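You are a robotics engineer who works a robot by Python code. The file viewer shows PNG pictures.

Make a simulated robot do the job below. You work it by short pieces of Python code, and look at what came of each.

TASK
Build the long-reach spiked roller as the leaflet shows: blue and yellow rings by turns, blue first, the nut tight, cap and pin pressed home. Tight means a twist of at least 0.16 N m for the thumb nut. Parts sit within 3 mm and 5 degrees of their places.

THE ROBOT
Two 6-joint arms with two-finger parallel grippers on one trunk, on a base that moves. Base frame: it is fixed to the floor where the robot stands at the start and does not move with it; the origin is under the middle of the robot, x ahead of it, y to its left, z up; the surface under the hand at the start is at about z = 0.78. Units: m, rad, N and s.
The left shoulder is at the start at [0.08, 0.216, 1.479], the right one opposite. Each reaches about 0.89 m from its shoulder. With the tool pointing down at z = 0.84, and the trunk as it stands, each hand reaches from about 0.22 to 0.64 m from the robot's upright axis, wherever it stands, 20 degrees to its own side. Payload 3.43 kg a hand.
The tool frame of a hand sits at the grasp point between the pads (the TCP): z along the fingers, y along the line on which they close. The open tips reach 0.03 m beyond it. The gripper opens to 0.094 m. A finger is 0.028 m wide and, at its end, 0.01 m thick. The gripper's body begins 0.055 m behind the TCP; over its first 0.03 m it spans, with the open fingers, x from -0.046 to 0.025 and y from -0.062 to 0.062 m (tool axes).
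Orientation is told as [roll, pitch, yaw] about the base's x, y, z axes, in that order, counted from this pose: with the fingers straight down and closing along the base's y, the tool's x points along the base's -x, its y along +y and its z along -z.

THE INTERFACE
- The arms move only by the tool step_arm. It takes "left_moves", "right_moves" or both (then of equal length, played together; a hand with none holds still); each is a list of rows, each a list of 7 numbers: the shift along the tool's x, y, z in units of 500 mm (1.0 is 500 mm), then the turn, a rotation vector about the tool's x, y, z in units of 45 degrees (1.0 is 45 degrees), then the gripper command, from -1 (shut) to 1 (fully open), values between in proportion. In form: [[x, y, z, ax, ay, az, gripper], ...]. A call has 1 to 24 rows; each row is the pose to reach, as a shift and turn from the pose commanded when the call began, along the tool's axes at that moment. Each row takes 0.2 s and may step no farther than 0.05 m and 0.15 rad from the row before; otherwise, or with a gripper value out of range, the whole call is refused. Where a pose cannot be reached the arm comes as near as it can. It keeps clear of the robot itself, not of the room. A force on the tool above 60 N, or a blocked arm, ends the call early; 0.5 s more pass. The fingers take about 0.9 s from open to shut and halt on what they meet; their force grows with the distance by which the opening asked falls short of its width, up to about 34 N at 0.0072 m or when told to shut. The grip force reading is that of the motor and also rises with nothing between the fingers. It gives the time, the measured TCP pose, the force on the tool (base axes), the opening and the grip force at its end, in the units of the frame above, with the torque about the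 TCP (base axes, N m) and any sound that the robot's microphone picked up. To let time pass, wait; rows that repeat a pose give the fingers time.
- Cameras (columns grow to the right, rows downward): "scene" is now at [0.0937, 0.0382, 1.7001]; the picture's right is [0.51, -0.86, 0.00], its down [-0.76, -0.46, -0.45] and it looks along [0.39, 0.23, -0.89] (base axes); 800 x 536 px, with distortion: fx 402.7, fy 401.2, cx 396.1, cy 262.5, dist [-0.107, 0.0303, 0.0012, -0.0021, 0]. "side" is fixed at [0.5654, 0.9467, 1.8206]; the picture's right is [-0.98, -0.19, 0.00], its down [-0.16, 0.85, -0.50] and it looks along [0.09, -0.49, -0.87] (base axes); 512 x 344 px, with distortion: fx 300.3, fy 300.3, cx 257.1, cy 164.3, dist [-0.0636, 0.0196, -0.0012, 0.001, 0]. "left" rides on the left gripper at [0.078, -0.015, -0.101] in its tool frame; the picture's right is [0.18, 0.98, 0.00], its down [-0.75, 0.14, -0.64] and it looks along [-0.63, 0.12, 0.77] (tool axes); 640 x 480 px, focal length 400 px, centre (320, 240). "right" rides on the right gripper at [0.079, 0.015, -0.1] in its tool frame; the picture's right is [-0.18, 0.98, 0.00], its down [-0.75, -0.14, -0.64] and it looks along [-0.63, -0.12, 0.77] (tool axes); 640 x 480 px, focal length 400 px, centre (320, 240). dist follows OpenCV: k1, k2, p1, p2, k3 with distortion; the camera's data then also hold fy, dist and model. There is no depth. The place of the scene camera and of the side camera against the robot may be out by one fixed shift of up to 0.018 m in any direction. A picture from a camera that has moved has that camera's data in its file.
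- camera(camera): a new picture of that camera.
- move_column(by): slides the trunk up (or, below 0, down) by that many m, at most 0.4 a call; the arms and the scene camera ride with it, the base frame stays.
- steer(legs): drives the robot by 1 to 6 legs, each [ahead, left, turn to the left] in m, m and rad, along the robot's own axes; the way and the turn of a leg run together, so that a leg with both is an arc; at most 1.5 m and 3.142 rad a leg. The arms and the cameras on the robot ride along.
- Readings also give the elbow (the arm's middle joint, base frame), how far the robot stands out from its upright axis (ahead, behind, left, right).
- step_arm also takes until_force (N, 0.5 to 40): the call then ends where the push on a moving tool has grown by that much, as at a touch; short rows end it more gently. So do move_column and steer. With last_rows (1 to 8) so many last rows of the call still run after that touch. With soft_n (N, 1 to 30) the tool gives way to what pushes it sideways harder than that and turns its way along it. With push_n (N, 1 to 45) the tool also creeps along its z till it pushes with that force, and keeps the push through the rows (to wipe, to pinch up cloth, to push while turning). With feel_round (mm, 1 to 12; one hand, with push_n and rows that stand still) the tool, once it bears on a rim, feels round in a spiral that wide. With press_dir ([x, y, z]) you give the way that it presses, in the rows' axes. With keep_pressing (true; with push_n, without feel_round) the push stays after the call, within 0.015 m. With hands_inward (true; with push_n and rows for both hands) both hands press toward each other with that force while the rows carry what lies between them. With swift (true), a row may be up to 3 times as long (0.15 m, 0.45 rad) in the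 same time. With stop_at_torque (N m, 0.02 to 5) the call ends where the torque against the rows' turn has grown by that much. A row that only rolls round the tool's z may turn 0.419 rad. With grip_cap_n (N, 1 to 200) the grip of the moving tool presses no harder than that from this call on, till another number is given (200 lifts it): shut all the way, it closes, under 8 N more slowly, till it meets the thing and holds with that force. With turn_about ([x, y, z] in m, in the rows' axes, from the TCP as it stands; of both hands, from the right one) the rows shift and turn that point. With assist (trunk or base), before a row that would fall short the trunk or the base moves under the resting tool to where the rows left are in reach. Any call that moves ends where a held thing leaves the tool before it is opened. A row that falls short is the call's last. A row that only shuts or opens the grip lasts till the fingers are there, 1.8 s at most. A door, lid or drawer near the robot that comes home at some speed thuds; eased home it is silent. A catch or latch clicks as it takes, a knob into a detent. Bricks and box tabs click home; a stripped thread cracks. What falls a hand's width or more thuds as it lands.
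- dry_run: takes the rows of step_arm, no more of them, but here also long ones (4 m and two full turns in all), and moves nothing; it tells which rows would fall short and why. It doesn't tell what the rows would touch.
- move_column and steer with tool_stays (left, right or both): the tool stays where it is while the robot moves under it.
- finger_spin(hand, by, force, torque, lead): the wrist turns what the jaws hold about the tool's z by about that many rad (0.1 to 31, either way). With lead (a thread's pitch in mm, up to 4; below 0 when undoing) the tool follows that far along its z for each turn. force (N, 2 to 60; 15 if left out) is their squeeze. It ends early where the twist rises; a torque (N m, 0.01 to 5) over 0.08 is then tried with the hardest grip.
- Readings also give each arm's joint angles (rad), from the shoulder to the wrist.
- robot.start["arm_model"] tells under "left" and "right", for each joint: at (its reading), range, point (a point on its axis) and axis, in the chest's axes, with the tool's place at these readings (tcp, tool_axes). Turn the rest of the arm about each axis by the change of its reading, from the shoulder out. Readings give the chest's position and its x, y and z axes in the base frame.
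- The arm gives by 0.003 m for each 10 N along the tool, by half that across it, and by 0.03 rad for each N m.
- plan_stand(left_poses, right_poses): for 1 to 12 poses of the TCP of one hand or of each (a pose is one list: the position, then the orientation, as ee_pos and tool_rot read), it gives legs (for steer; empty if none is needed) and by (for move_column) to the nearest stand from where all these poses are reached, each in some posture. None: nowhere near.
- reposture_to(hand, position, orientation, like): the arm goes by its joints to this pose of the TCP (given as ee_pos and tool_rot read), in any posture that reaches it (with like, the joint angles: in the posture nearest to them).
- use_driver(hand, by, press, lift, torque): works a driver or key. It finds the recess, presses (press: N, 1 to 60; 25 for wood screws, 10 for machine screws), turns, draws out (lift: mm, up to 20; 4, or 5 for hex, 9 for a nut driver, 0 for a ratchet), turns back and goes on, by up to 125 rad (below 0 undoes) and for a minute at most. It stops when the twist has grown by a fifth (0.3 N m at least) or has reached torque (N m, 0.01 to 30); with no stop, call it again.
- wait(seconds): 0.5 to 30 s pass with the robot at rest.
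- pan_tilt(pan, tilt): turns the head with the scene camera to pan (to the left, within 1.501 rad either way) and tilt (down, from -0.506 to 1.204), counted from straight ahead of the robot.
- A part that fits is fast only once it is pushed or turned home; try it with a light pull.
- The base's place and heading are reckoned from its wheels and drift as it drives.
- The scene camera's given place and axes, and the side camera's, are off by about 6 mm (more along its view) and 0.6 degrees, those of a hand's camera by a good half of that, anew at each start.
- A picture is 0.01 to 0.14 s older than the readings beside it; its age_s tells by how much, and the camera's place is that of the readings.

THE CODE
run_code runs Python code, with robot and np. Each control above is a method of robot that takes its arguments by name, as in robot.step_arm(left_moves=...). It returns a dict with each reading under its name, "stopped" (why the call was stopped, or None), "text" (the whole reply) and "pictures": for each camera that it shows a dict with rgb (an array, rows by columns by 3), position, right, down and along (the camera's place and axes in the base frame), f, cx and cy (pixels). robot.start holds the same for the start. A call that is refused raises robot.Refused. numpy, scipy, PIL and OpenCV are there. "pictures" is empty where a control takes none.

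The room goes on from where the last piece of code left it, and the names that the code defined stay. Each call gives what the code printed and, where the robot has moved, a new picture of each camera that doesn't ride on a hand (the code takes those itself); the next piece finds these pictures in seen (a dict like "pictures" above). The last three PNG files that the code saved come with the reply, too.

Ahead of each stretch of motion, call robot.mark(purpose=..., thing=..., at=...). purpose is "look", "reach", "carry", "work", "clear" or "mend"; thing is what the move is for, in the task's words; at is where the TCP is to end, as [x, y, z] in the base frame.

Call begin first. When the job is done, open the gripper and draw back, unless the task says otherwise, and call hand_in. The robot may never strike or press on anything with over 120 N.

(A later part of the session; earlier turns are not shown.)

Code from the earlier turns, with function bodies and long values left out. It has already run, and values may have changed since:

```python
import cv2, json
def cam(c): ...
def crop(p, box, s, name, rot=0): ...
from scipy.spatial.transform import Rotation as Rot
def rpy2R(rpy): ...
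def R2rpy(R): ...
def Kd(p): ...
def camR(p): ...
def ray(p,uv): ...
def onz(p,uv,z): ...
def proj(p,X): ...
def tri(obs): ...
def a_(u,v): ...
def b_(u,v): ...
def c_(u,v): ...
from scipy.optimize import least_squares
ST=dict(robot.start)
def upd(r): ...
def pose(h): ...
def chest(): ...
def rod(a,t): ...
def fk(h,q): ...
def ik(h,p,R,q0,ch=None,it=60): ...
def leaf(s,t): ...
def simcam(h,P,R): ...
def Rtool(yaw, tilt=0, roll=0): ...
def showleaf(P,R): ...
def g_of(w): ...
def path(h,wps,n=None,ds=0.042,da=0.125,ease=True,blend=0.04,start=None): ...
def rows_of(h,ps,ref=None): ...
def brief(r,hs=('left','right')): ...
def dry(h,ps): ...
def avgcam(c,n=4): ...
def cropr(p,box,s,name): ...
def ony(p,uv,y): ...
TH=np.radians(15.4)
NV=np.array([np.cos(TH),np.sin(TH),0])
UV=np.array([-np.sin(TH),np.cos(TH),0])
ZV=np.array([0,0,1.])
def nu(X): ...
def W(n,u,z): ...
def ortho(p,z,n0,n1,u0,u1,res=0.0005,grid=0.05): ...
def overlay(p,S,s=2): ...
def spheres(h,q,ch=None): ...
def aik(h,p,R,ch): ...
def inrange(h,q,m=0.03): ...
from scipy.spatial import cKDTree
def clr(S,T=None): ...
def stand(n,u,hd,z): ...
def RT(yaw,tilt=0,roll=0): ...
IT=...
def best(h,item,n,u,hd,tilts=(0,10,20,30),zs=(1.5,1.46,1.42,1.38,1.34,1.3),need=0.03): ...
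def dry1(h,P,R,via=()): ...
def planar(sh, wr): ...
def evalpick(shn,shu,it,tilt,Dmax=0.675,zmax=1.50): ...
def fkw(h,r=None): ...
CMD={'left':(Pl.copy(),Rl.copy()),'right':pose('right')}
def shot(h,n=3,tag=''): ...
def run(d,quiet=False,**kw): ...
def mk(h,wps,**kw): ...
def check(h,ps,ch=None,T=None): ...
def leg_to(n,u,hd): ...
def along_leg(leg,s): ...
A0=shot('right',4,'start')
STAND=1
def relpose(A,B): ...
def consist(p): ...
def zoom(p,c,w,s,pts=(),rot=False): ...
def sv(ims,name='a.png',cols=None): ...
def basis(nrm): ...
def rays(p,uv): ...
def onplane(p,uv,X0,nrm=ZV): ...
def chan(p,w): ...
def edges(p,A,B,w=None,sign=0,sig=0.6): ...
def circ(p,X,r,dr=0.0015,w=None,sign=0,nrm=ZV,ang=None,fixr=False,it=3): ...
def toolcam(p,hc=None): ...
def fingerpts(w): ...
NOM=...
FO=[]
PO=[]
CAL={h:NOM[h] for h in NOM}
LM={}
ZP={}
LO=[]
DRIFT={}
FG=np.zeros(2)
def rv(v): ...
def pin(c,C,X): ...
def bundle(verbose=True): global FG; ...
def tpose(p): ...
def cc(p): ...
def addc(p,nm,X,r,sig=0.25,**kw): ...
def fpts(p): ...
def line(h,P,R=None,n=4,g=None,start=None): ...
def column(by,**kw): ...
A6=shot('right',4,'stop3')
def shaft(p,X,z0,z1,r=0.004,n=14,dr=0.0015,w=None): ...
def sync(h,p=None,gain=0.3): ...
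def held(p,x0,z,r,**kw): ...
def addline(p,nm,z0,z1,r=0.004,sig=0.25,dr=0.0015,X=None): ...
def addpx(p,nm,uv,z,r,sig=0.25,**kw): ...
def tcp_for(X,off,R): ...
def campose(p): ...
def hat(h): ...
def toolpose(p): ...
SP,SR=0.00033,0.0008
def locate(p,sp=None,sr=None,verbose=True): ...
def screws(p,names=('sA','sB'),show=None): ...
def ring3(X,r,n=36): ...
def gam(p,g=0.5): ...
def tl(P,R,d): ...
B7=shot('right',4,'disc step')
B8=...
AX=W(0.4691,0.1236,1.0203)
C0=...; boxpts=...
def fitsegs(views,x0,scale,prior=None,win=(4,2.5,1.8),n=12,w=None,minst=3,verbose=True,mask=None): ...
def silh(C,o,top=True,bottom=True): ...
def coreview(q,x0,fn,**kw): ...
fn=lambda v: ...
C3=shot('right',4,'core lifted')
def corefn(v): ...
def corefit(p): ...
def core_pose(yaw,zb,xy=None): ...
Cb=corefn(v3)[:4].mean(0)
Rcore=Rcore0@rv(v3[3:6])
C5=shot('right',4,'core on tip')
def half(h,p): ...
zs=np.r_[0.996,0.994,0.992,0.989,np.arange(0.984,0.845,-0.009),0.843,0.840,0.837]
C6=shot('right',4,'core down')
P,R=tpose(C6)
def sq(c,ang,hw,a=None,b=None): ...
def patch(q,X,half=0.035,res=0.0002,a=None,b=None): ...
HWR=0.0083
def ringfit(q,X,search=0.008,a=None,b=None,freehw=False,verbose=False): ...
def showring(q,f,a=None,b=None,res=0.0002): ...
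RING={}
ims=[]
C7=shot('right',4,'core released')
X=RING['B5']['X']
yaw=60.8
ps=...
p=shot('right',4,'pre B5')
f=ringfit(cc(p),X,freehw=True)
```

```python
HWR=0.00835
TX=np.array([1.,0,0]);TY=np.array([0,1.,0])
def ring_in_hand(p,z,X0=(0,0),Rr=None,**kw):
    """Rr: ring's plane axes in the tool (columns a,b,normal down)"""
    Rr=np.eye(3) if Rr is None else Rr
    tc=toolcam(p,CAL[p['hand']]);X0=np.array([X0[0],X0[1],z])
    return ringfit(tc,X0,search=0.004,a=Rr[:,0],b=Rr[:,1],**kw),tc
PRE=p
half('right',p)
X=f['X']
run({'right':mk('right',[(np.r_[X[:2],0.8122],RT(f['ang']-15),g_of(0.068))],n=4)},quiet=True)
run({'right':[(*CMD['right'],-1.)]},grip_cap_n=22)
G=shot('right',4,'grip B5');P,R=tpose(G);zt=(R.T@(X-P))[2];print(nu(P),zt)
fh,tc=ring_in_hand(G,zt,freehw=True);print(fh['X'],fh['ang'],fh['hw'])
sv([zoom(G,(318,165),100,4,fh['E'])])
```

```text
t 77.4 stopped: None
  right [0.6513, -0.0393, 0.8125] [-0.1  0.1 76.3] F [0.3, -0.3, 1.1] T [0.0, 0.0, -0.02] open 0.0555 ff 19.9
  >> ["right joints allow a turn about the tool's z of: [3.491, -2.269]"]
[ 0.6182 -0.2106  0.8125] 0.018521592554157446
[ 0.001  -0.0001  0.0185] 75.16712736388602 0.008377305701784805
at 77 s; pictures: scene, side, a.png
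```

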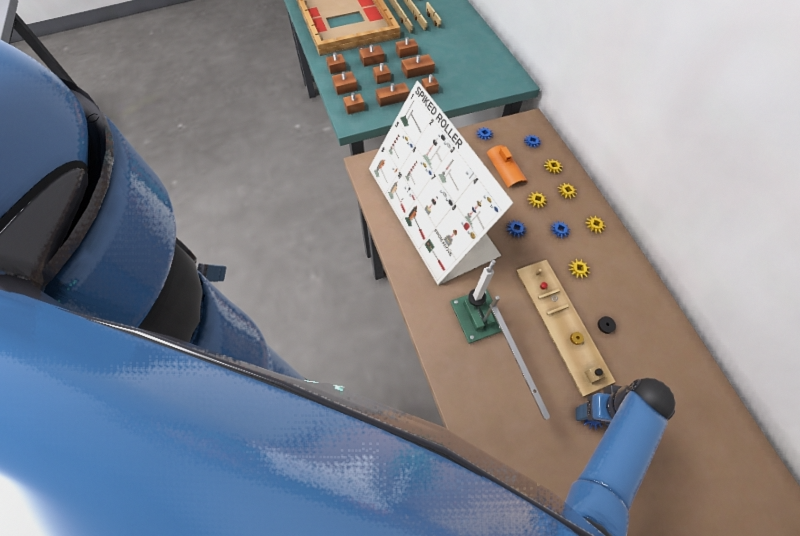

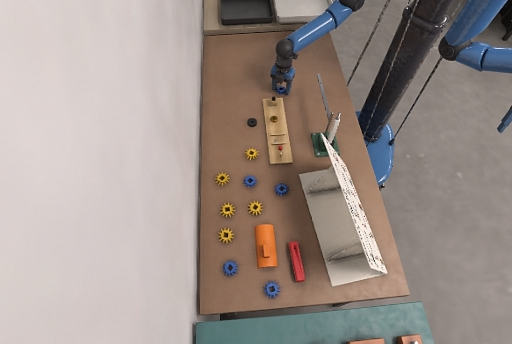

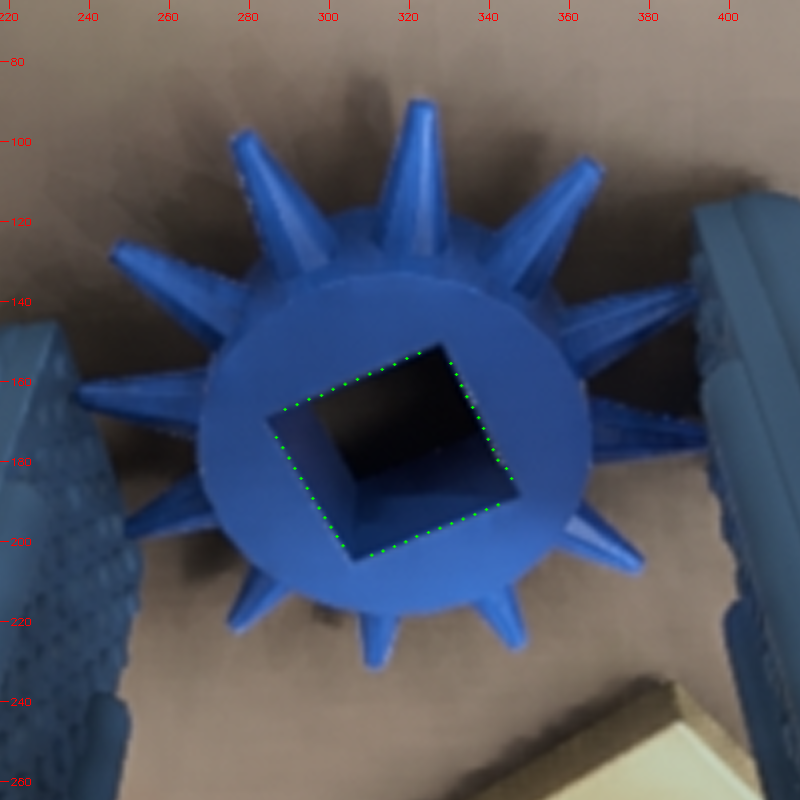

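```python
ZC=0.9808;ZD=0.8398
def corew(v): return boxpts(W(v[0],v[1],0),v[2],v[3],v[4],v[5])
def fit_core(p,yaw0,zb=None,top=False,bottom=True,mask=None,win=(3,2,1.5),pr=None):
    a=nu(AX);x0=np.array([a[0],a[1],yaw0,0.0078,ZD if zb is None else zb,ZC])
    return fitsegs([coreview(cc(p),x0,corew,top=top,bottom=bottom)],x0,[1e-3,1e-3,1,1e-3,1e-3,1e-3],prior=pr or [6e-4,6e-4,5,3e-5,5e-4,5e-4],mask=mask,n=24,win=win)
def fn7(v):
    C=corew(v);return [(C[i],C[j]) for i,j in[(6,7),(2,6),(3,7),(1,5),(5,6)]]
a=nu(AX);C=corew([a[0],a[1],0,0.0078,ZD,ZC]);print(proj(cc(C7),C))
v,Es=fit_core(C7,0,top=True,bottom=False)
YC=v[2]
def ring_pose(fh,yawcore,zb,want,xy=None,Rr=None):
    """tool pose that puts the held ring's underside at zb on the axle, square to the core; tool heading nearest to want"""
    Rr=np.eye(3) if Rr is None else Rr;t=np.radians(fh['ang']);e1=Rr@[np.cos(t),np.sin(t),0];up=-Rr[:,2];F=np.stack([e1,np.cross(up,e1),up],1)
    best=None
    for k in range(4):
        R=rv(ZV*(TH+np.radians(yawcore+90*k)))@F.T;hd=np.degrees(np.arctan2(-R[1,0],-R[0,0])-TH);d=abs((hd-want+180)%360-180)
        if best is None or d<best[0]: best=(d,R)
    R=best[1];return np.r_[(AX if xy is None else xy)[:2],zb+0.014]-R@fh['X'],R
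def heading(R): return np.degrees(np.arctan2(-R[1,0],-R[0,0])-TH)
half('right',G)
Pt,Rt=ring_pose(fh,YC,AX[2]+0.012,73);print(nu(Pt),heading(Rt))
robot.mark(purpose='carry',thing='blue ring',at=np.r_[AX[:2],0.978].tolist())
ps=mk('right',[(CMD['right'][0]+ZV*0.075,None),(W(0.53,-0.02,1.04),Rt),(Pt+ZV*0.004-UV*0.03+NV*0.012,Rt),(Pt,Rt)],blend=0.03)
ps+=[(*ring_pose(fh,YC,z,73),-1.) for z in(AX[2]+0.009,AX[2]+0.002,AX[2]-0.012,AX[2]-0.028,ZC+0.0045,ZC+0.0025)]
check('right',ps);print(robot.dry_run(right_moves=rows_of('right',ps,CMD['right']))['text'])
sv(zoom(C7,(318,150),150,4,Es[0]))
```

```text
[[292.9479  33.4772]
 [322.6628  26.8452]
 [316.6746  -5.2841]
 [285.0804   2.1025]
 [300.1658 268.4479]
 [349.4128 261.1707]
 [342.1126 232.3456]
 [287.4777 240.9329]]
fit [ 0.4684  0.1239 -0.2701  0.0078  0.8398  0.9799] sd [0.0002 0.0011 0.8961 0.0001 0.001  0.0007] med res px 0.3 n 98
[0.4693 0.1246 1.0648] 74.8970760594854
rows 20 leaflet clearance 0.076 at 19 max dq 0.15 q_end [-0.56  0.42  0.    1.37  0.   -1.79 -0.05]
every row is in reach
at 77 s; pictures: scene, side, a.png
```

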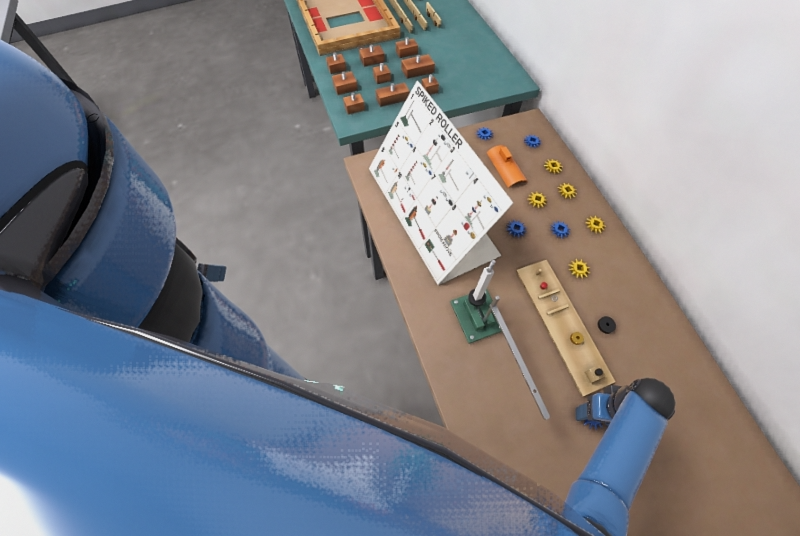

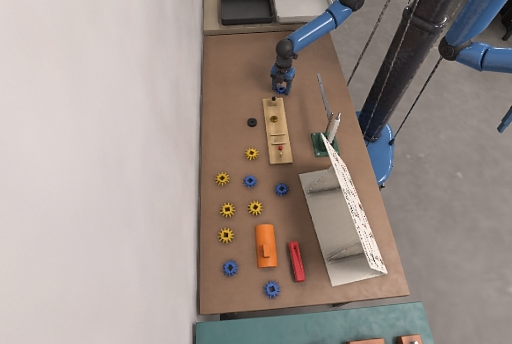

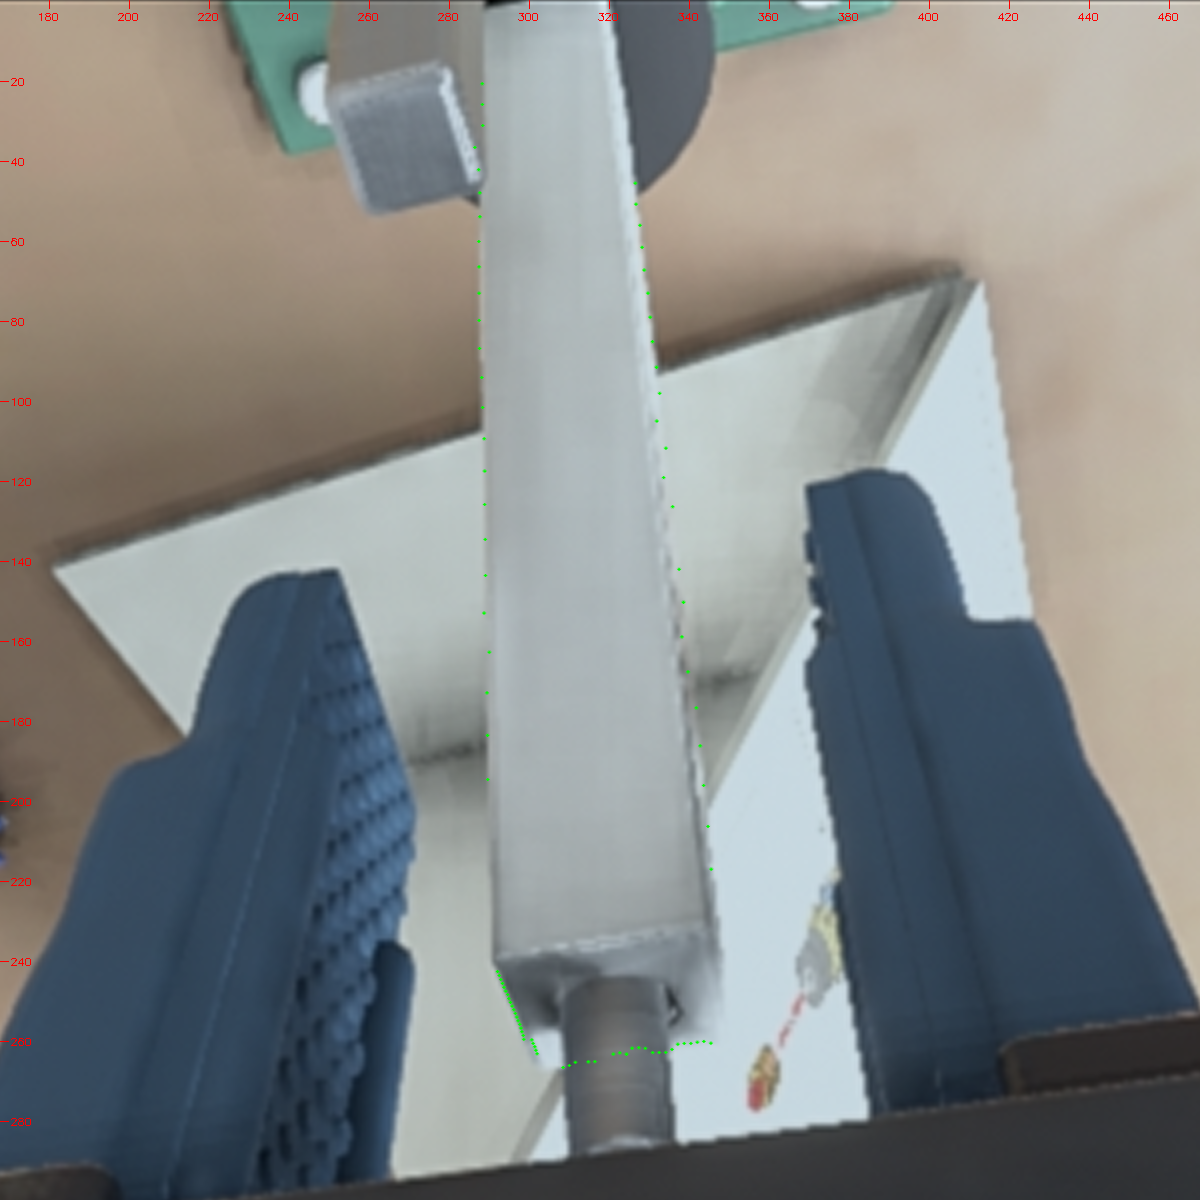

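```python
r=run({'right':ps});H=shot('right',4,'B5 over core')
screws(H)
ct=circ(cc(H),LM['tip'],0.0029,dr=0.0012,ang=np.r_[0:180:5],fixr=True);print('tip',nu(ct['X']),ct['res'])
fh2,tc=ring_in_hand(H,fh['X'][2],fh['X']);print(fh2['X'],fh2['ang'])
sv([zoom(H,(318,130),130,5,list(ct['E'])+list(fh2['E']))])
```

```text
t 81.8 stopped: None
  right [0.4188, 0.2461, 1.0152] [ 0.2  0.1 90. ] F [-0.5, 0.4, -0.2] T [-0.04, 0.0, -0.02] open 0.0555 ff 19.2
  >> ["right joints allow a turn about the tool's z of: [2.967, -2.967]"]
  sA ok 4.67 0.05 [1.4 0.4]
  sB ok 4.48 0.06 [1.7 0.6]
tip [0.4681 0.1239 1.0214] 0.08868453391652395
[0.001  0.     0.0185] 75.16825978107764
at 82 s; pictures: scene, side, a.png
```

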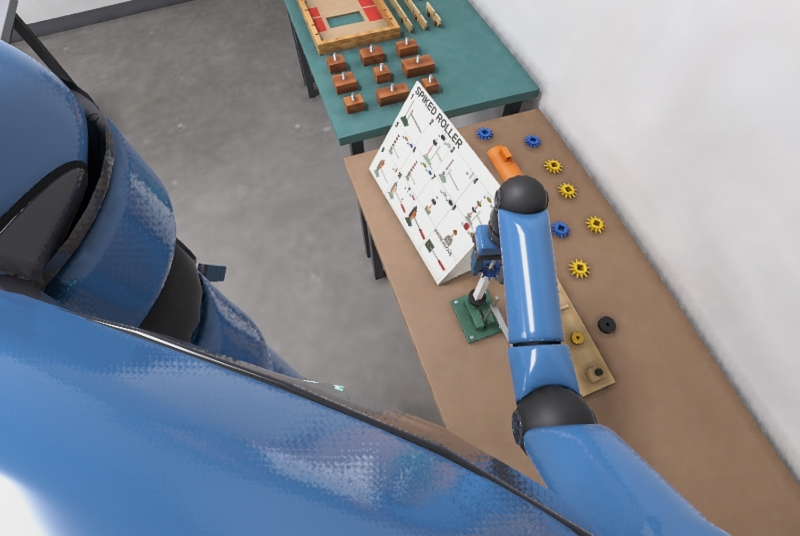

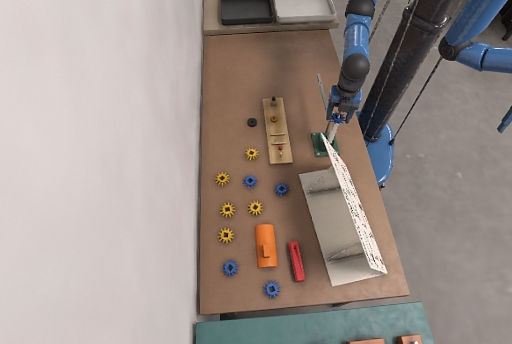

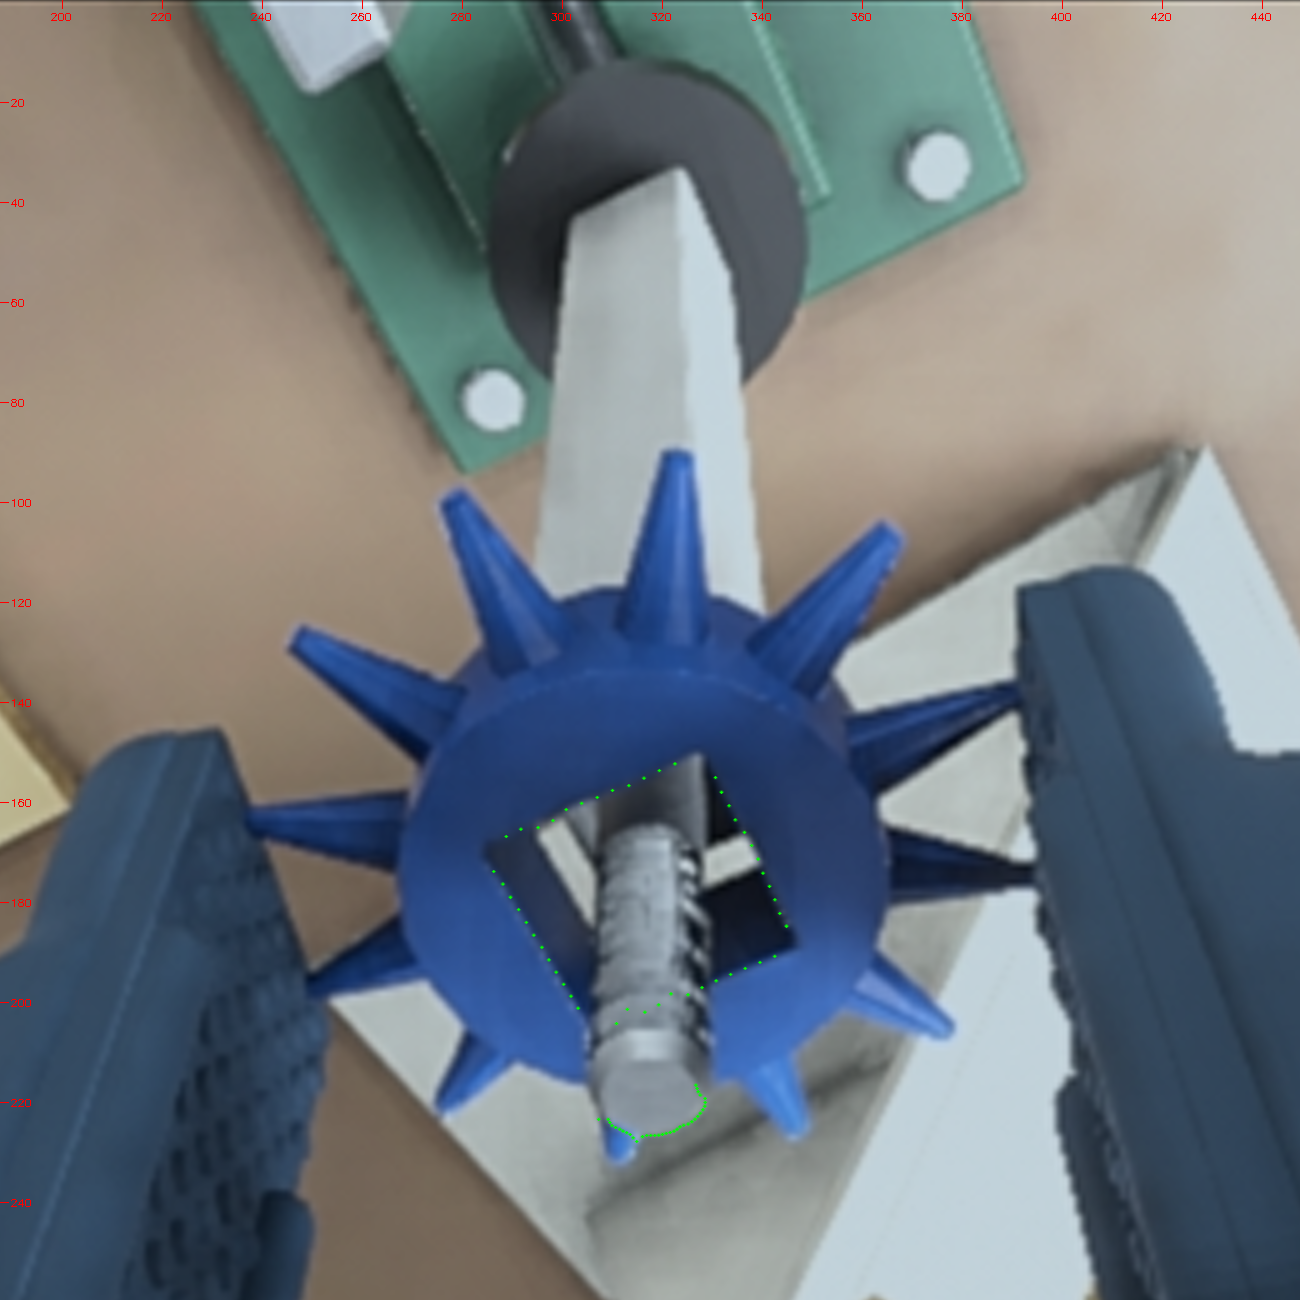

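```python
TO=[(B7,np.array([0.0,-0.0002,0.03]),0.00025),(B8,np.array([0.0,-0.0002,0.03]),0.0004)]
def bundle(verbose=True,fixcal=False):
    global FG,AX
    pics=[]
    for o in PO+LO:
        if not any(o[0] is q for q in pics): pics.append(o[0])
    pi={id(p):i for i,p in enumerate(pics)};TP=[toolpose(p) for p in pics]
    names=sorted({o[1] for o in PO+LO});ni={n:i for i,n in enumerate(names)};stands=sorted({p['stand'] for p in pics}-{STAND})
    for nm in names:
        if nm not in LM:
            o=[o for o in PO if o[1]==nm][-1];LM[nm]=onz(cc(o[0]),o[2],ZP.get(nm,(0.795,))[0])
    X0=np.array([LM[nm] for nm in names]);piv=W(0.5,0.1,0)
    o1=14;o2=o1+3*len(stands);o3=o2+6*len(pics)
    TPp=np.array([t[0] for t in TP]);TPr=np.array([t[1] for t in TP]);hi=np.array([0 if p['hand']=='left' else 1 for p in pics]);si=np.array([stands.index(p['stand']) if p['stand']!=STAND else len(stands) for p in pics])
    Nc=np.array([NOM[h][0] for h in('left','right')]);NC=np.array([NOM[h][1] for h in('left','right')])
    RV=lambda a:Rot.from_rotvec(a).as_matrix()
    a_i=np.array([pi[id(o[0])] for o in PO]);a_n=np.array([ni[o[1]] for o in PO]);a_uv=np.array([o[2] for o in PO]);a_s=np.array([o[3] for o in PO])[:,None]
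    l_i=np.array([pi[id(o[0])] for o in LO]);l_n=np.array([ni[o[1]] for o in LO]);l_uv=np.array([o[2][0] for o in LO]);l_s=np.array([o[3] for o in LO])
    f_h=np.array([0 if o[0]=='left' else 1 for o in FO]);f_w=np.array([o[1] for o in FO]);f_s=np.array([o[2] for o in FO]);f_x=np.array([o[3] for o in FO]);f_uv=np.array([o[4] for o in FO])
    def pn(c,C,X): x=np.einsum('ni,nij->nj',X-c,C);return 400.5*x[:,:2]/x[:,2:]+[320,240]
    def unpack(v):
        e=v[:12].reshape(2,6);c=Nc+e[:,:3];C=RV(e[:,3:])@NC
        d=np.r_[v[o1:o2].reshape(-1,3),np.zeros((1,3))];t=(d*[1,1,0])[si];Q=RV(d*[0,0,1])[si];w=v[o2:o3].reshape(-1,6)
        P=piv+np.einsum('nij,nj->ni',Q,TPp+w[:,:3]-piv)+t;R=Q@RV(w[:,3:])@TPr
        return c,C,d,P,R,P+np.einsum('nij,nj->ni',R,c[hi]),R@C[hi],X0+v[o3:].reshape(-1,3)
    def res(v,parts=False):
        c,C,d,P,R,cp,cR,L=unpack(v)
        a=(pn(cp[a_i],cR[a_i],L[a_n])-a_uv)/a_s
        b=(pn(c[f_h],C[f_h],np.c_[f_x*(0.014+v[13]),f_s*(f_w/2+v[12]),0*f_w+0.03])-f_uv)/0.7
        e0=pn(cp[l_i],cR[l_i],L[l_n]);dd=pn(cp[l_i],cR[l_i],L[l_n]-ZV*0.03)-e0;dd/=np.linalg.norm(dd,axis=1)[:,None]
        l=((l_uv-e0)*np.c_[dd[:,1],-dd[:,0]]).sum(1)/l_s
        t=[(P[pi[id(p)]]+R[pi[id(p)]]@x-L[ni['tip']])[:2]/s for p,x,s in TO]
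        pr=[v[:12]/np.tile([0.003]*3+[0.005]*3,2),v[12:14]/0.0007,v[o1:o2]/np.tile([0.03,0.03,0.04],len(stands)),v[o2:o3]/np.tile([SP]*3+[SR]*3,len(pics)),v[o3:]/0.05]
        z=[[(L[ni[nm]][2]-ZP[nm][0])/ZP[nm][1]] for nm in ZP if nm in ni]
        if parts: return a,b,l,pr,t
        return np.concatenate([a.ravel(),b.ravel(),l]+t+pr+z)
    f=least_squares(res,np.zeros(o3+3*len(names)),x_scale=1e-3,method='trf',max_nfev=6)
    f=least_squares(res,f.x,x_scale=1e-3,method='trf',loss='soft_l1',f_scale=2.5,max_nfev=12)
    c,C,d,P,R,cp,cR,L=unpack(f.x);CAL.update(left=(c[0],C[0]),right=(c[1],C[1]));LM.update(zip(names,L));FG=f.x[12:14];AX=LM['tip'].copy()
    DRIFT.clear();DRIFT.update({s:d[i] for i,s in enumerate(stands)})
    for i,p in enumerate(pics): p['fit']=(STAND,(P[i],R[i]))
    sd=np.sqrt(np.diag(np.linalg.inv(f.jac.T@f.jac)));a,b,l,pr,t=res(f.x,True)
    if verbose:
        for i,h in enumerate(('left','right')): print(h,'d mm,mrad',(f.x[6*i:6*i+6]*1e3).round(1),'sd',(sd[6*i:6*i+6]*1e3).round(1))
        print('drift',(f.x[o1:o2]*1e3).round(1),'rms pts',np.sqrt(np.mean(a**2)).round(2),'fing',np.sqrt(np.mean(b**2)).round(2),'pose',np.sqrt(np.mean(pr[3]**2)).round(2),'lines',l[-3:].round(1),'tool',np.round(t,1).tolist())
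        for o,e in zip(PO,a):
            if abs(e).max()>2.5: print('  outlier',o[0]['tag'],o[1],e.round(1))
        for i,nm in enumerate(names):
            if verbose is True or nm in verbose: print('  ',nm,nu(L[i]),(sd[o3+3*i:o3+3*i+3]*1e3).round(1))
PO.append((H,'tip',ct['uv'],0.35))
bundle(['tip','sA','sB'])
m112=lambda q,U:U[:,1]<110
v,Es=fit_core(H,YC,mask=m112)
fh2,tc=ring_in_hand(H,fh['X'][2],fh['X'])
P,R=tpose(H);print('ring',nu(P+R@fh2['X']),'ring yaw',(heading(R)-fh2['ang'])%90,'tilt',np.degrees(R2rpy(R))[:2])
sv(zoom(H,(318,75),60,7,Es[0]))
```

```text
left d mm,mrad [ 1.1  2.4  0.5  1.6 -1.2 -3.7] sd [0.7 0.8 0.7 4.4 4.8 3.2]
right d mm,mrad [-4.2 -0.2 -2.4 -4.  -8.2 -3.7] sd [0.4 0.2 0.5 0.8 1.3 1.6]
drift [-5.4  2.9 12.6] rms pts 0.3 fing 0.98 pose 0.61 lines [ 0.5  0.8 -0.3] tool [[-0.3, -0.3], [0.1, 0.6]]
   sA [0.5067 0.1445 0.7902] [0.2 0.4 0.8]
   sB [0.4307 0.1431 0.7916] [0.3 0.5 1.5]
   tip [0.4691 0.1236 1.0206] [0.2 0.2 0.5]
fit [ 0.4685  0.1234 -1.9753  0.0078  0.8398  0.9808] sd [0.0001 0.0002 0.7757 0.0001 0.0009 0.001 ] med res px 0.1 n 90
ring [0.4698 0.1242 0.9962] ring yaw 89.56634237149744 tilt [0.1896 0.0236]
at 82 s; pictures: a.png
```

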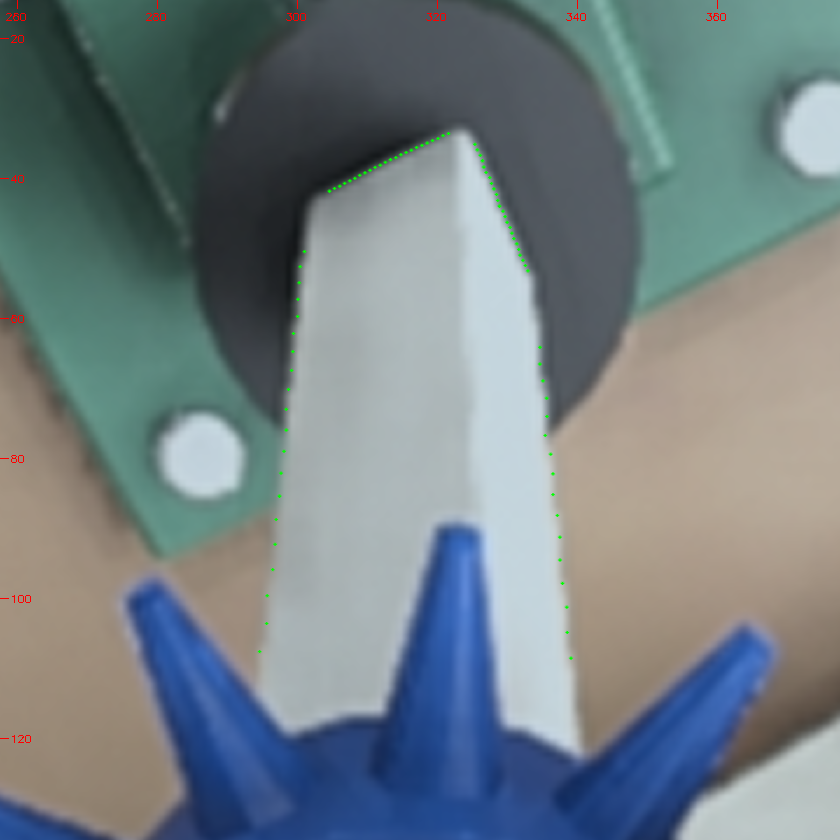

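```python
CMD['right']=tpose(H);YC=-1.5;xy=W(0.4690,0.1235,0)
zs=[ZC+0.0015,ZC+0.0005,ZC-0.001,ZC-0.0025,ZC-0.004,ZC-0.007]+list(np.arange(ZC-0.012,0.943,-0.006))+[0.9425]
ps=[(*ring_pose(fh2,YC,z,73,xy),-1.) for z in zs]
r=run({'right':ps},until_force=5)
H2=shot('right',4,'B5 on core');screws(H2);locate(H2);P,R=tpose(H2);print('ring',nu(P+R@fh2['X']),'ring yaw',(heading(R)-fh2['ang'])%90)
sv([zoom(H2,(318,160),100,5)])
```

```text
t 84.7 stopped: None
  right [0.4188, 0.2437, 0.9761] [-0.4  0.2 89.1] F [0.8, -1.0, 0.2] T [-0.02, -0.01, 0.0] open 0.0555 ff 19.7
  >> ["right joints allow a turn about the tool's z of: [2.967, -2.967]"]
  sA ok 4.88 0.07 [-1.   0.4]
  sB ok 4.49 0.06 [-0.8  0. ]
locate B5 on core [-0.4  0.  -0.1  0.   0.4 -0. ] res [ 0.8 -0.6  0.1  0.3]
ring [0.469  0.1241 0.9572] ring yaw 88.58975194854898
at 85 s; pictures: scene, side, a.png
```

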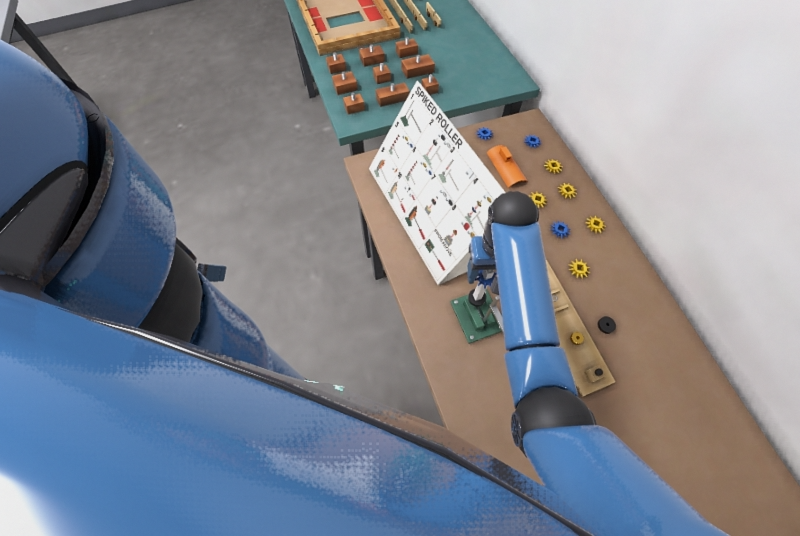

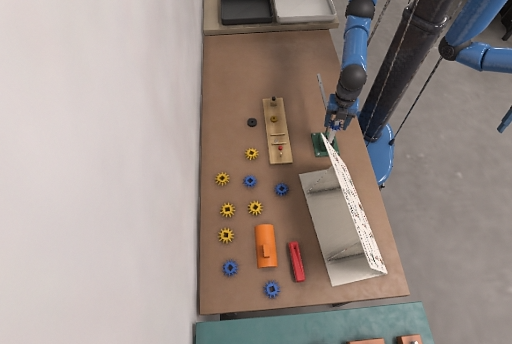

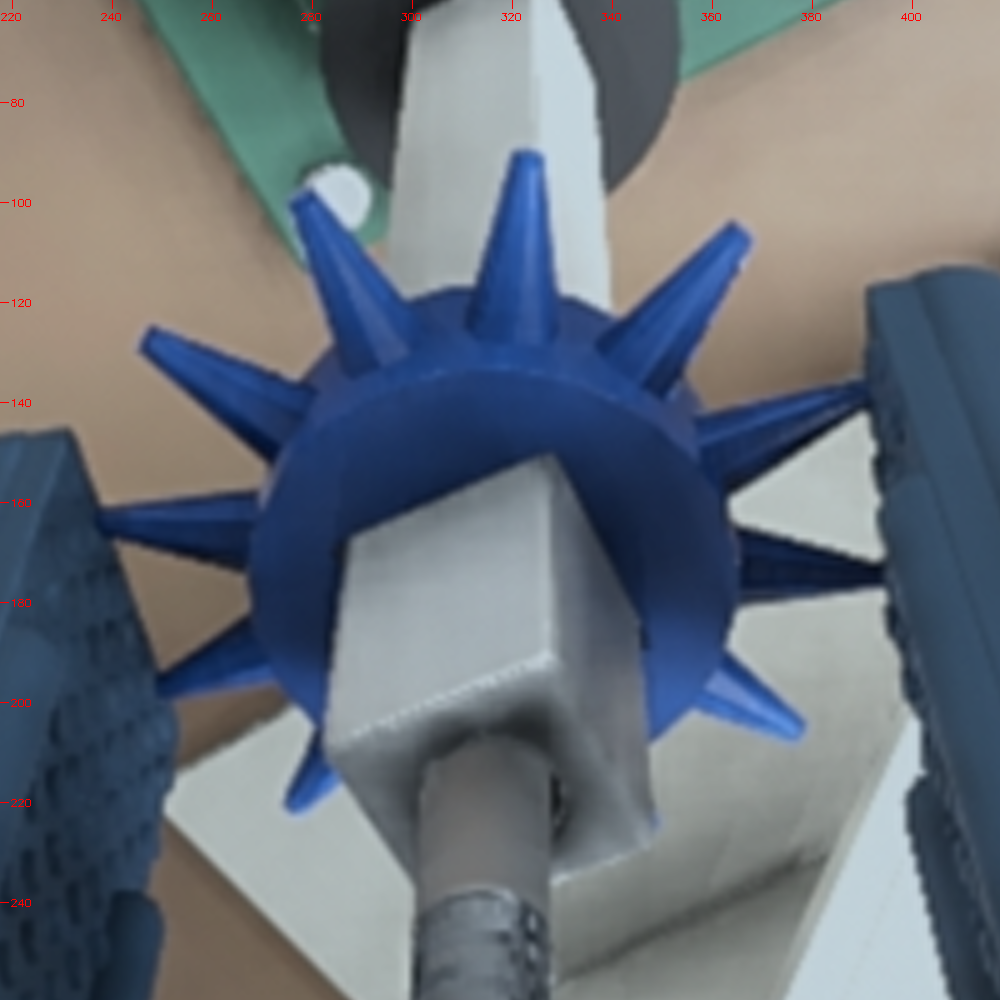

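```python
robot.mark(purpose='clear',thing='blue ring',at=CMD['right'][0].tolist())
run({'right':[(*CMD['right'],g_of(0.07))]})
H3=shot('right',4,'B5 released');sv(zoom(H3,(318,110),110,4))
LEAFP=np.array([leaf(s,t) for s in np.linspace(0,1,43) for t in np.linspace(0,1,24)])+W(0.002,0,-0.002);LT=cKDTree(LEAFP)
OBS=np.r_[LEAFP,[np.r_[AX[:2],z] for z in np.arange(0.8,1.022,0.01)]];OT=cKDTree(OBS)
RP={k:tuple(nu(RING[k]['X'])[:2]) for k in RING};RP.update(Y1=(0.884,0.451),B1=(0.872,0.563),B4=(0.742,0.641))
def pickopt(h,it,st,tilts=(0,7),Dm=0.672):
    out=[]
    for tl in tilts:
        ch=stand(*st,1.505);sh=nu(ch[0]+ch[1]@[0.08,0.216*(1 if h=='left' else -1),0]);az=np.degrees(np.arctan2(it[1]-sh[1],it[0]-sh[0]))
        R=RT(az,tl);p=W(*it,0.787)-R@[0,0,0.025];wr=nu(p-R@[0,0,0.205]);r=np.linalg.norm(wr[:2]-sh[:2])
        if r>0.64: continue
        z=min(1.505,wr[2]+np.sqrt(Dm**2-r*r));ch=stand(*st,z);b=None
        for dy in(-60,-30,0,30,60) if tl==0 else(0,):
            R=RT(az+dy,tl);q=aik(h,W(*it,0.787)-R@[0,0,0.025],R,ch)
            if q is None or not inrange(h,q): continue
            c=clr(spheres(h,q,ch),OT)
            if b is None or c>b[0]+0.003: b=(c,dy)
        if b: out.append(f'{int(b[0]*1e3)}@{z:.2f}')
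    return '/'.join(out) or '-'
for st in[(0.256,-0.008,25),(0.27,0.0,30),(0.28,0.06,20),(0.28,0.12,10),(0.27,0.14,0),(0.27,0.16,-10),(0.26,0.18,-20),(0.26,0.24,-25)]:
    ch=stand(*st,1.505);print(st,'axle in robot frame',(ch[1].T@(AX-ch[0]))[:2].round(3))
    print('   R',{k:pickopt('right',RP[k],st) for k in('Y5','B2','Y4','B3','Y3','Y2','Y1')})
    print('   L',{k:pickopt('left',RP[k],st) for k in('B2','Y4','Y3','Y2','Y1','B1','B4')})
```

```text
t 85.5 stopped: None
  right [0.4192, 0.2442, 0.9752] [-0.4  0.2 89.1] F [-0.1, 0.2, 0.4] T [-0.03, 0.01, -0.01] open 0.0695 ff 0.2
  >> ["right joints allow a turn about the tool's z of: [2.967, -2.967]", 'heard: thud']
(0.256, -0.008, 25) axle in robot frame [0.249 0.029]
   R {'Y5': '177@1.50/166@1.50', 'B2': '118@1.40/118@1.43', 'Y4': '149@1.28/159@1.34', 'B3': '31@1.44/31@1.47', 'Y3': '67@1.24/64@1.31', 'Y2': '-', 'Y1': '-'}
   L {'B2': '-8@1.40/-3@1.44', 'Y4': '-36@1.26', 'Y3': '-10@1.40/-4@1.44', 'Y2': '-31@1.27', 'Y1': '-', 'B1': '-', 'B4': '-35@1.25'}
(0.27, 0.0, 30) axle in robot frame [0.234 0.007]
   R {'Y5': '167@1.50/161@1.50', 'B2': '122@1.44/122@1.47', 'Y4': '170@1.35/171@1.40', 'B3': '35@1.48/34@1.50', 'Y3': '67@1.32/68@1.37', 'Y2': '106@1.24', 'Y1': '-'}
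   L {'B2': '-12@1.40/-5@1.43', 'Y4': '-42@1.24', 'Y3': '-13@1.39/-6@1.43', 'Y2': '-36@1.26', 'Y1': '-', 'B1': '-', 'B4': '-37@1.25'}
(0.28, 0.06, 20) axle in robot frame [ 0.199 -0.005]
   R {'Y5': '150@1.50/142@1.50', 'B2': '112@1.46/111@1.49', 'Y4': '154@1.36/156@1.40', 'B3': '30@1.50/27@1.50', 'Y3': '55@1.35/57@1.39', 'Y2': '90@1.27', 'Y1': '-'}
   L {'B2': '16@1.46/17@1.49', 'Y4': '-9@1.29/0@1.35', 'Y3': '21@1.47/21@1.50', 'Y2': '4@1.33/2@1.37', 'Y1': '-20@1.27/2@1.33', 'B1': '-21@1.27', 'B4': '-16@1.36/-6@1.40'}
(0.28, 0.12, 10) axle in robot frame [ 0.187 -0.029]
   R {'Y5': '131@1.50/120@1.50', 'B2': '94@1.46/96@1.49', 'Y4': '130@1.35/133@1.39', 'B3': '19@1.50/14@1.50', 'Y3': '37@1.36/39@1.41', 'Y2': '65@1.28', 'Y1': '-'}
   L {'B2': '35@1.49/16@1.50', 'Y4': '26@1.35/23@1.40', 'Y3': '28@1.50/2@1.50', 'Y2': '35@1.40/32@1.44', 'Y1': '38@1.37/33@1.41', 'B1': '22@1.34/31@1.38', 'B4': '24@1.45/26@1.48'}
(0.27, 0.14, 0) axle in robot frame [ 0.199 -0.016]
   R {'Y5': '136@1.50/119@1.50', 'B2': '78@1.41/82@1.45', 'Y4': '92@1.27/103@1.33', 'B3': '9@1.48/6@1.50', 'Y3': '20@1.31/20@1.36', 'Y2': '-', 'Y1': '-'}
   L {'B2': '30@1.50/4@1.50', 'Y4': '48@1.39/41@1.43', 'Y3': '11@1.50/-7@1.50', 'Y2': '53@1.44/50@1.47', 'Y1': '58@1.41/51@1.45', 'B1': '53@1.39/48@1.42', 'B4': '41@1.48/35@1.50'}
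(0.27, 0.16, -10) axle in robot frame [ 0.202 -0.001]
   R {'Y5': '116@1.47/117@1.49', 'B2': '65@1.38/69@1.41', 'Y4': '67@1.27', 'B3': '0@1.46/-2@1.49', 'Y3': '10@1.26/6@1.32', 'Y2': '-', 'Y1': '-'}
   L {'B2': '12@1.50/-5@1.50', 'Y4': '68@1.44/63@1.47', 'Y3': '-1@1.50/-14@1.50', 'Y2': '74@1.48/71@1.50', 'Y1': '78@1.46/73@1.49', 'B1': '76@1.43/69@1.47', 'B4': '46@1.50/17@1.50'}
(0.26, 0.18, -20) axle in robot frame [0.216 0.018]
   R {'Y5': '87@1.42/91@1.45', 'B2': '40@1.31/39@1.36', 'Y4': '-', 'B3': '-13@1.43/-15@1.46', 'Y3': '-5@1.26', 'Y2': '-', 'Y1': '-'}
   L {'B2': '5@1.50/-9@1.50', 'Y4': '81@1.47/76@1.50', 'Y3': '-6@1.50/-17@1.50', 'Y2': '87@1.50/49@1.50', 'Y1': '90@1.48/79@1.50', 'B1': '88@1.46/81@1.49', 'B4': '36@1.50/12@1.50'}
(0.26, 0.24, -25) axle in robot frame [ 0.239 -0.017]
   R {'Y5': '64@1.41/70@1.45', 'B2': '26@1.33/29@1.38', 'Y4': '-', 'B3': '-19@1.45/-25@1.48', 'Y3': '-26@1.24/-31@1.31', 'Y2': '-', 'Y1': '-'}
   L {'B2': '10@1.50/-5@1.50', 'Y4': '89@1.47/84@1.50', 'Y3': '-6@1.50/-17@1.50', 'Y2': '81@1.50/44@1.50', 'Y1': '102@1.50/59@1.50', 'B1': '100@1.49/76@1.50', 'B4': '14@1.50/-2@1.50'}
at 86 s; pictures: scene, side, a.png
```

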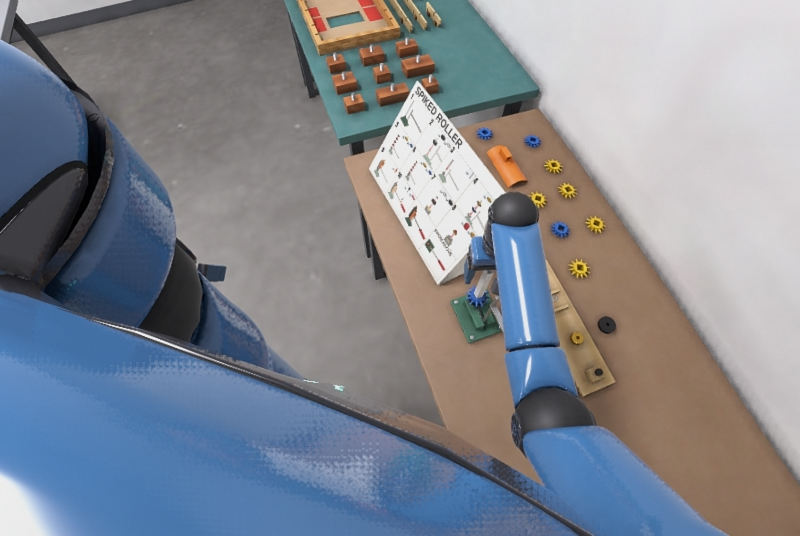

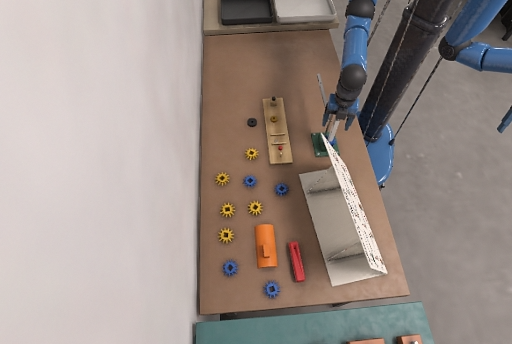

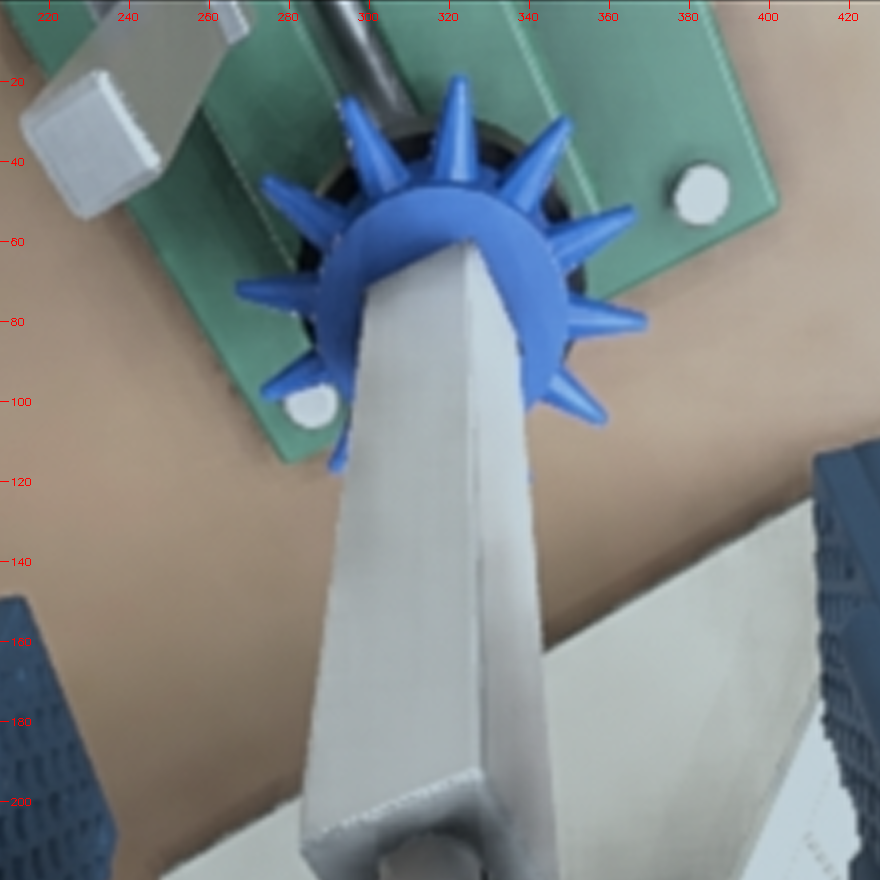

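```python
def tpose(p):
    if 'fit' in p and p['fit'][0]==STAND: return p['fit'][1]
    P,R=toolpose(p)
    if p['stand']!=STAND and p['stand'] in DRIFT:
        d=DRIFT[p['stand']];Q=rv(ZV*d[2]);piv=W(0.5,0.1,0);return piv+Q@(P-piv)+[d[0],d[1],0],Q@R
    return P,R
def addring(p,k,search=0.008,sig=0.3):
    X=LM[k] if k in LM else RING[k]['X'];q=cc(p);f=ringfit(q,X,search=search)
    PO[:]=[o for o in PO if not(o[0] is p and o[1]==k)];PO.append((p,k,proj(q,f['X']),sig));LM.setdefault(k,f['X']);ZP[k]=(0.794,0.0005)
    print(' ',p['tag'],k,nu(f['X']),round(f['ang'],1),round(f['hw']*1e3,2),'shift',(nu(f['X']-X)[:2]*1e3).round(1));return f
for k,p in[('Y5',A0),('Y5',A6),('B2',A6),('Y4',A6),('Y3',A6),('Y2',A6)]: addring(p,k)
for p in(C0,C3): print(p['tag'],{k:proj(cc(p),RING[k]['X']).round() for k in('B2','Y3','Y2','Y5','B3')})
def ride(leg,P,R):
    c0,C0_=along_leg(leg,0);c1,C1_=along_leg(leg,1);Q=C1_@C0_.T;return c1+Q@(P-c0),Q@R
def unride(leg,P,R):
    c0,C0_=along_leg(leg,0);c1,C1_=along_leg(leg,1);Q=C0_@C1_.T;return c0+Q@(P-c1),Q@R
leg=leg_to(0.27,0.0,30);print(leg)
Pe,Re=W(0.745,0.075,0.985),RT(61.5)
Pb_,Rb_=unride(leg,Pe,Re);print(nu(Pb_),heading(Rb_))
half('right',H3)
ps=mk('right',[(CMD['right'][0]+ZV*0.032+CMD['right'][1][:,0]*0.035,None),(Pb_,Rb_,g_of(0.08))],blend=0.015);check('right',ps,T=OT)
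for s in(0.25,0.5,0.75,1):
    ch=along_leg(leg,s);print(s,[round(clr(spheres(h,q,ch),OT),3) for h,q in(('left',np.array(ST['left_joint angles'])),('right',aik('right',Pb_,Rb_,chest())))])
```

```text
start Y5 [0.7738 0.1243 0.794 ] 61.3 8.15 shift [0.3 0.1]
  stop3 Y5 [0.7732 0.1244 0.794 ] 61.8 8.25 shift [-0.6  0.1]
  stop3 B2 [0.785  0.2474 0.794 ] 42.2 7.95 shift [-0.3  0.1]
  stop3 Y4 [0.891  0.2293 0.794 ] 45.1 8.2 shift [-0.4  0.1]
  stop3 Y3 [0.7726 0.3562 0.794 ] 52.0 7.95 shift [-0.3 -0.1]
  stop3 Y2 [0.8735 0.3576 0.794 ] 4.4 7.99 shift [-0.5 -0.1]
pre core {'B2': array([181., 151.]), 'Y3': array([240., 226.]), 'Y2': array([150., 240.]), 'Y5': array([103., -11.]), 'B3': array([326., 165.])}
core lifted {'B2': array([169., 154.]), 'Y3': array([230., 232.]), 'Y2': array([136., 245.]), 'Y5': array([ 84., -20.]), 'B3': array([321., 170.])}
[0.2607904278994452, 0.10906955028581838, -0.17662051959457437]
[ 0.5738 -0.0815  0.985 ] 71.61961034817678
rows 8 leaflet clearance 0.025 at 0 max dq 0.15 q_end [-0.11  0.05  0.    1.78  0.   -1.83 -0.44]
0.25 [np.float64(0.347), np.float64(0.152)]
0.5 [np.float64(0.293), np.float64(0.162)]
0.75 [np.float64(0.247), np.float64(0.165)]
1 [np.float64(0.212), np.float64(0.176)]
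at 86 s; pictures: none, as the robot has not moved
```

```python
addring(C0,'B2');addring(C3,'B2')
robot.mark(purpose='reach',thing='yellow ring',at=np.r_[RING['Y5']['X'][:2],0.812].tolist())
run({'right':ps},quiet=True)
def drive(legs,**kw):
    global STAND
    x,y,th=ST['robot x, y, heading'];old={h:CMD[h] for h in CMD}
    r=upd(robot.steer(legs=legs,**kw));brief(r);print(r['robot x, y, heading'],nu(np.array(r['chest position'])),r['stands out'])
    x1,y1,t1=r['robot x, y, heading'];Q=rv(ZV*(t1-th));STAND+=1
    for h in CMD:
        if kw.get('tool_stays') in(h,'both'): CMD[h]=pose(h)
        else: CMD[h]=(np.array([x1,y1,0])+Q@(old[h][0]-[x,y,0]),Q@old[h][1])
    return r
r=drive([leg])
J0=shot('right',4,'M first');consist(J0)
q=cc(J0);im=J0['rgb'][:320].copy()
for k in LM:
    uv=proj(q,LM[k])
    if abs(uv).max()<700: cv2.circle(im,tuple(uv.round().astype(int)),2,(255,0,0),-1);cv2.putText(im,k,tuple(uv.round().astype(int)+4),0,0.35,(255,0,0),1)
sv(cv2.resize(im,None,fx=2,fy=2,interpolation=cv2.INTER_CUBIC))
```

```text
pre core B2 [0.7858 0.248  0.794 ] 41.8 8.23 shift [0.7 0.5]
  core lifted B2 [0.7858 0.2473 0.794 ] 41.9 8.22 shift [ 0.8 -0.1]
t 92.5 stopped: stopped in leg 1: the robot was blocked (the scanner: something stands in the base's way); the commanded pose is now the measured one
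  left [-0.1007, 0.3447, 1.073] [  0.1 -24.9  72.5] F [1.2, 0.3, -0.2] T [0.02, 0.02, -0.01] open 0.0941 ff 0.1
  right [0.6116, 0.141, 0.9852] [ 0.1  0.1 84. ] F [0.0, 0.7, 0.3] T [0.03, -0.02, -0.04] open 0.0796 ff 0.1
  >> ['stops so far: 1', "stopped in leg 1: the robot was blocked (the scanner: something stands in the base's way); the commanded pose is now the measured one"]
[0.2008, -0.1091, 0.914] [ 0.163  -0.1575  1.5046] [0.497, 0.412, 0.578, 0.359]
M first tcp [  77.5   16.  -100. ] [ 0.6 -3.4 -1.3] | fk [ 77.5  15.5 -99.2] [-3.7 -2.  -3.3] | cmd [  77.4   15.6 -100.3] [-1.4 -2.4 -3.5]
at 92 s; pictures: scene, side, a.png
```

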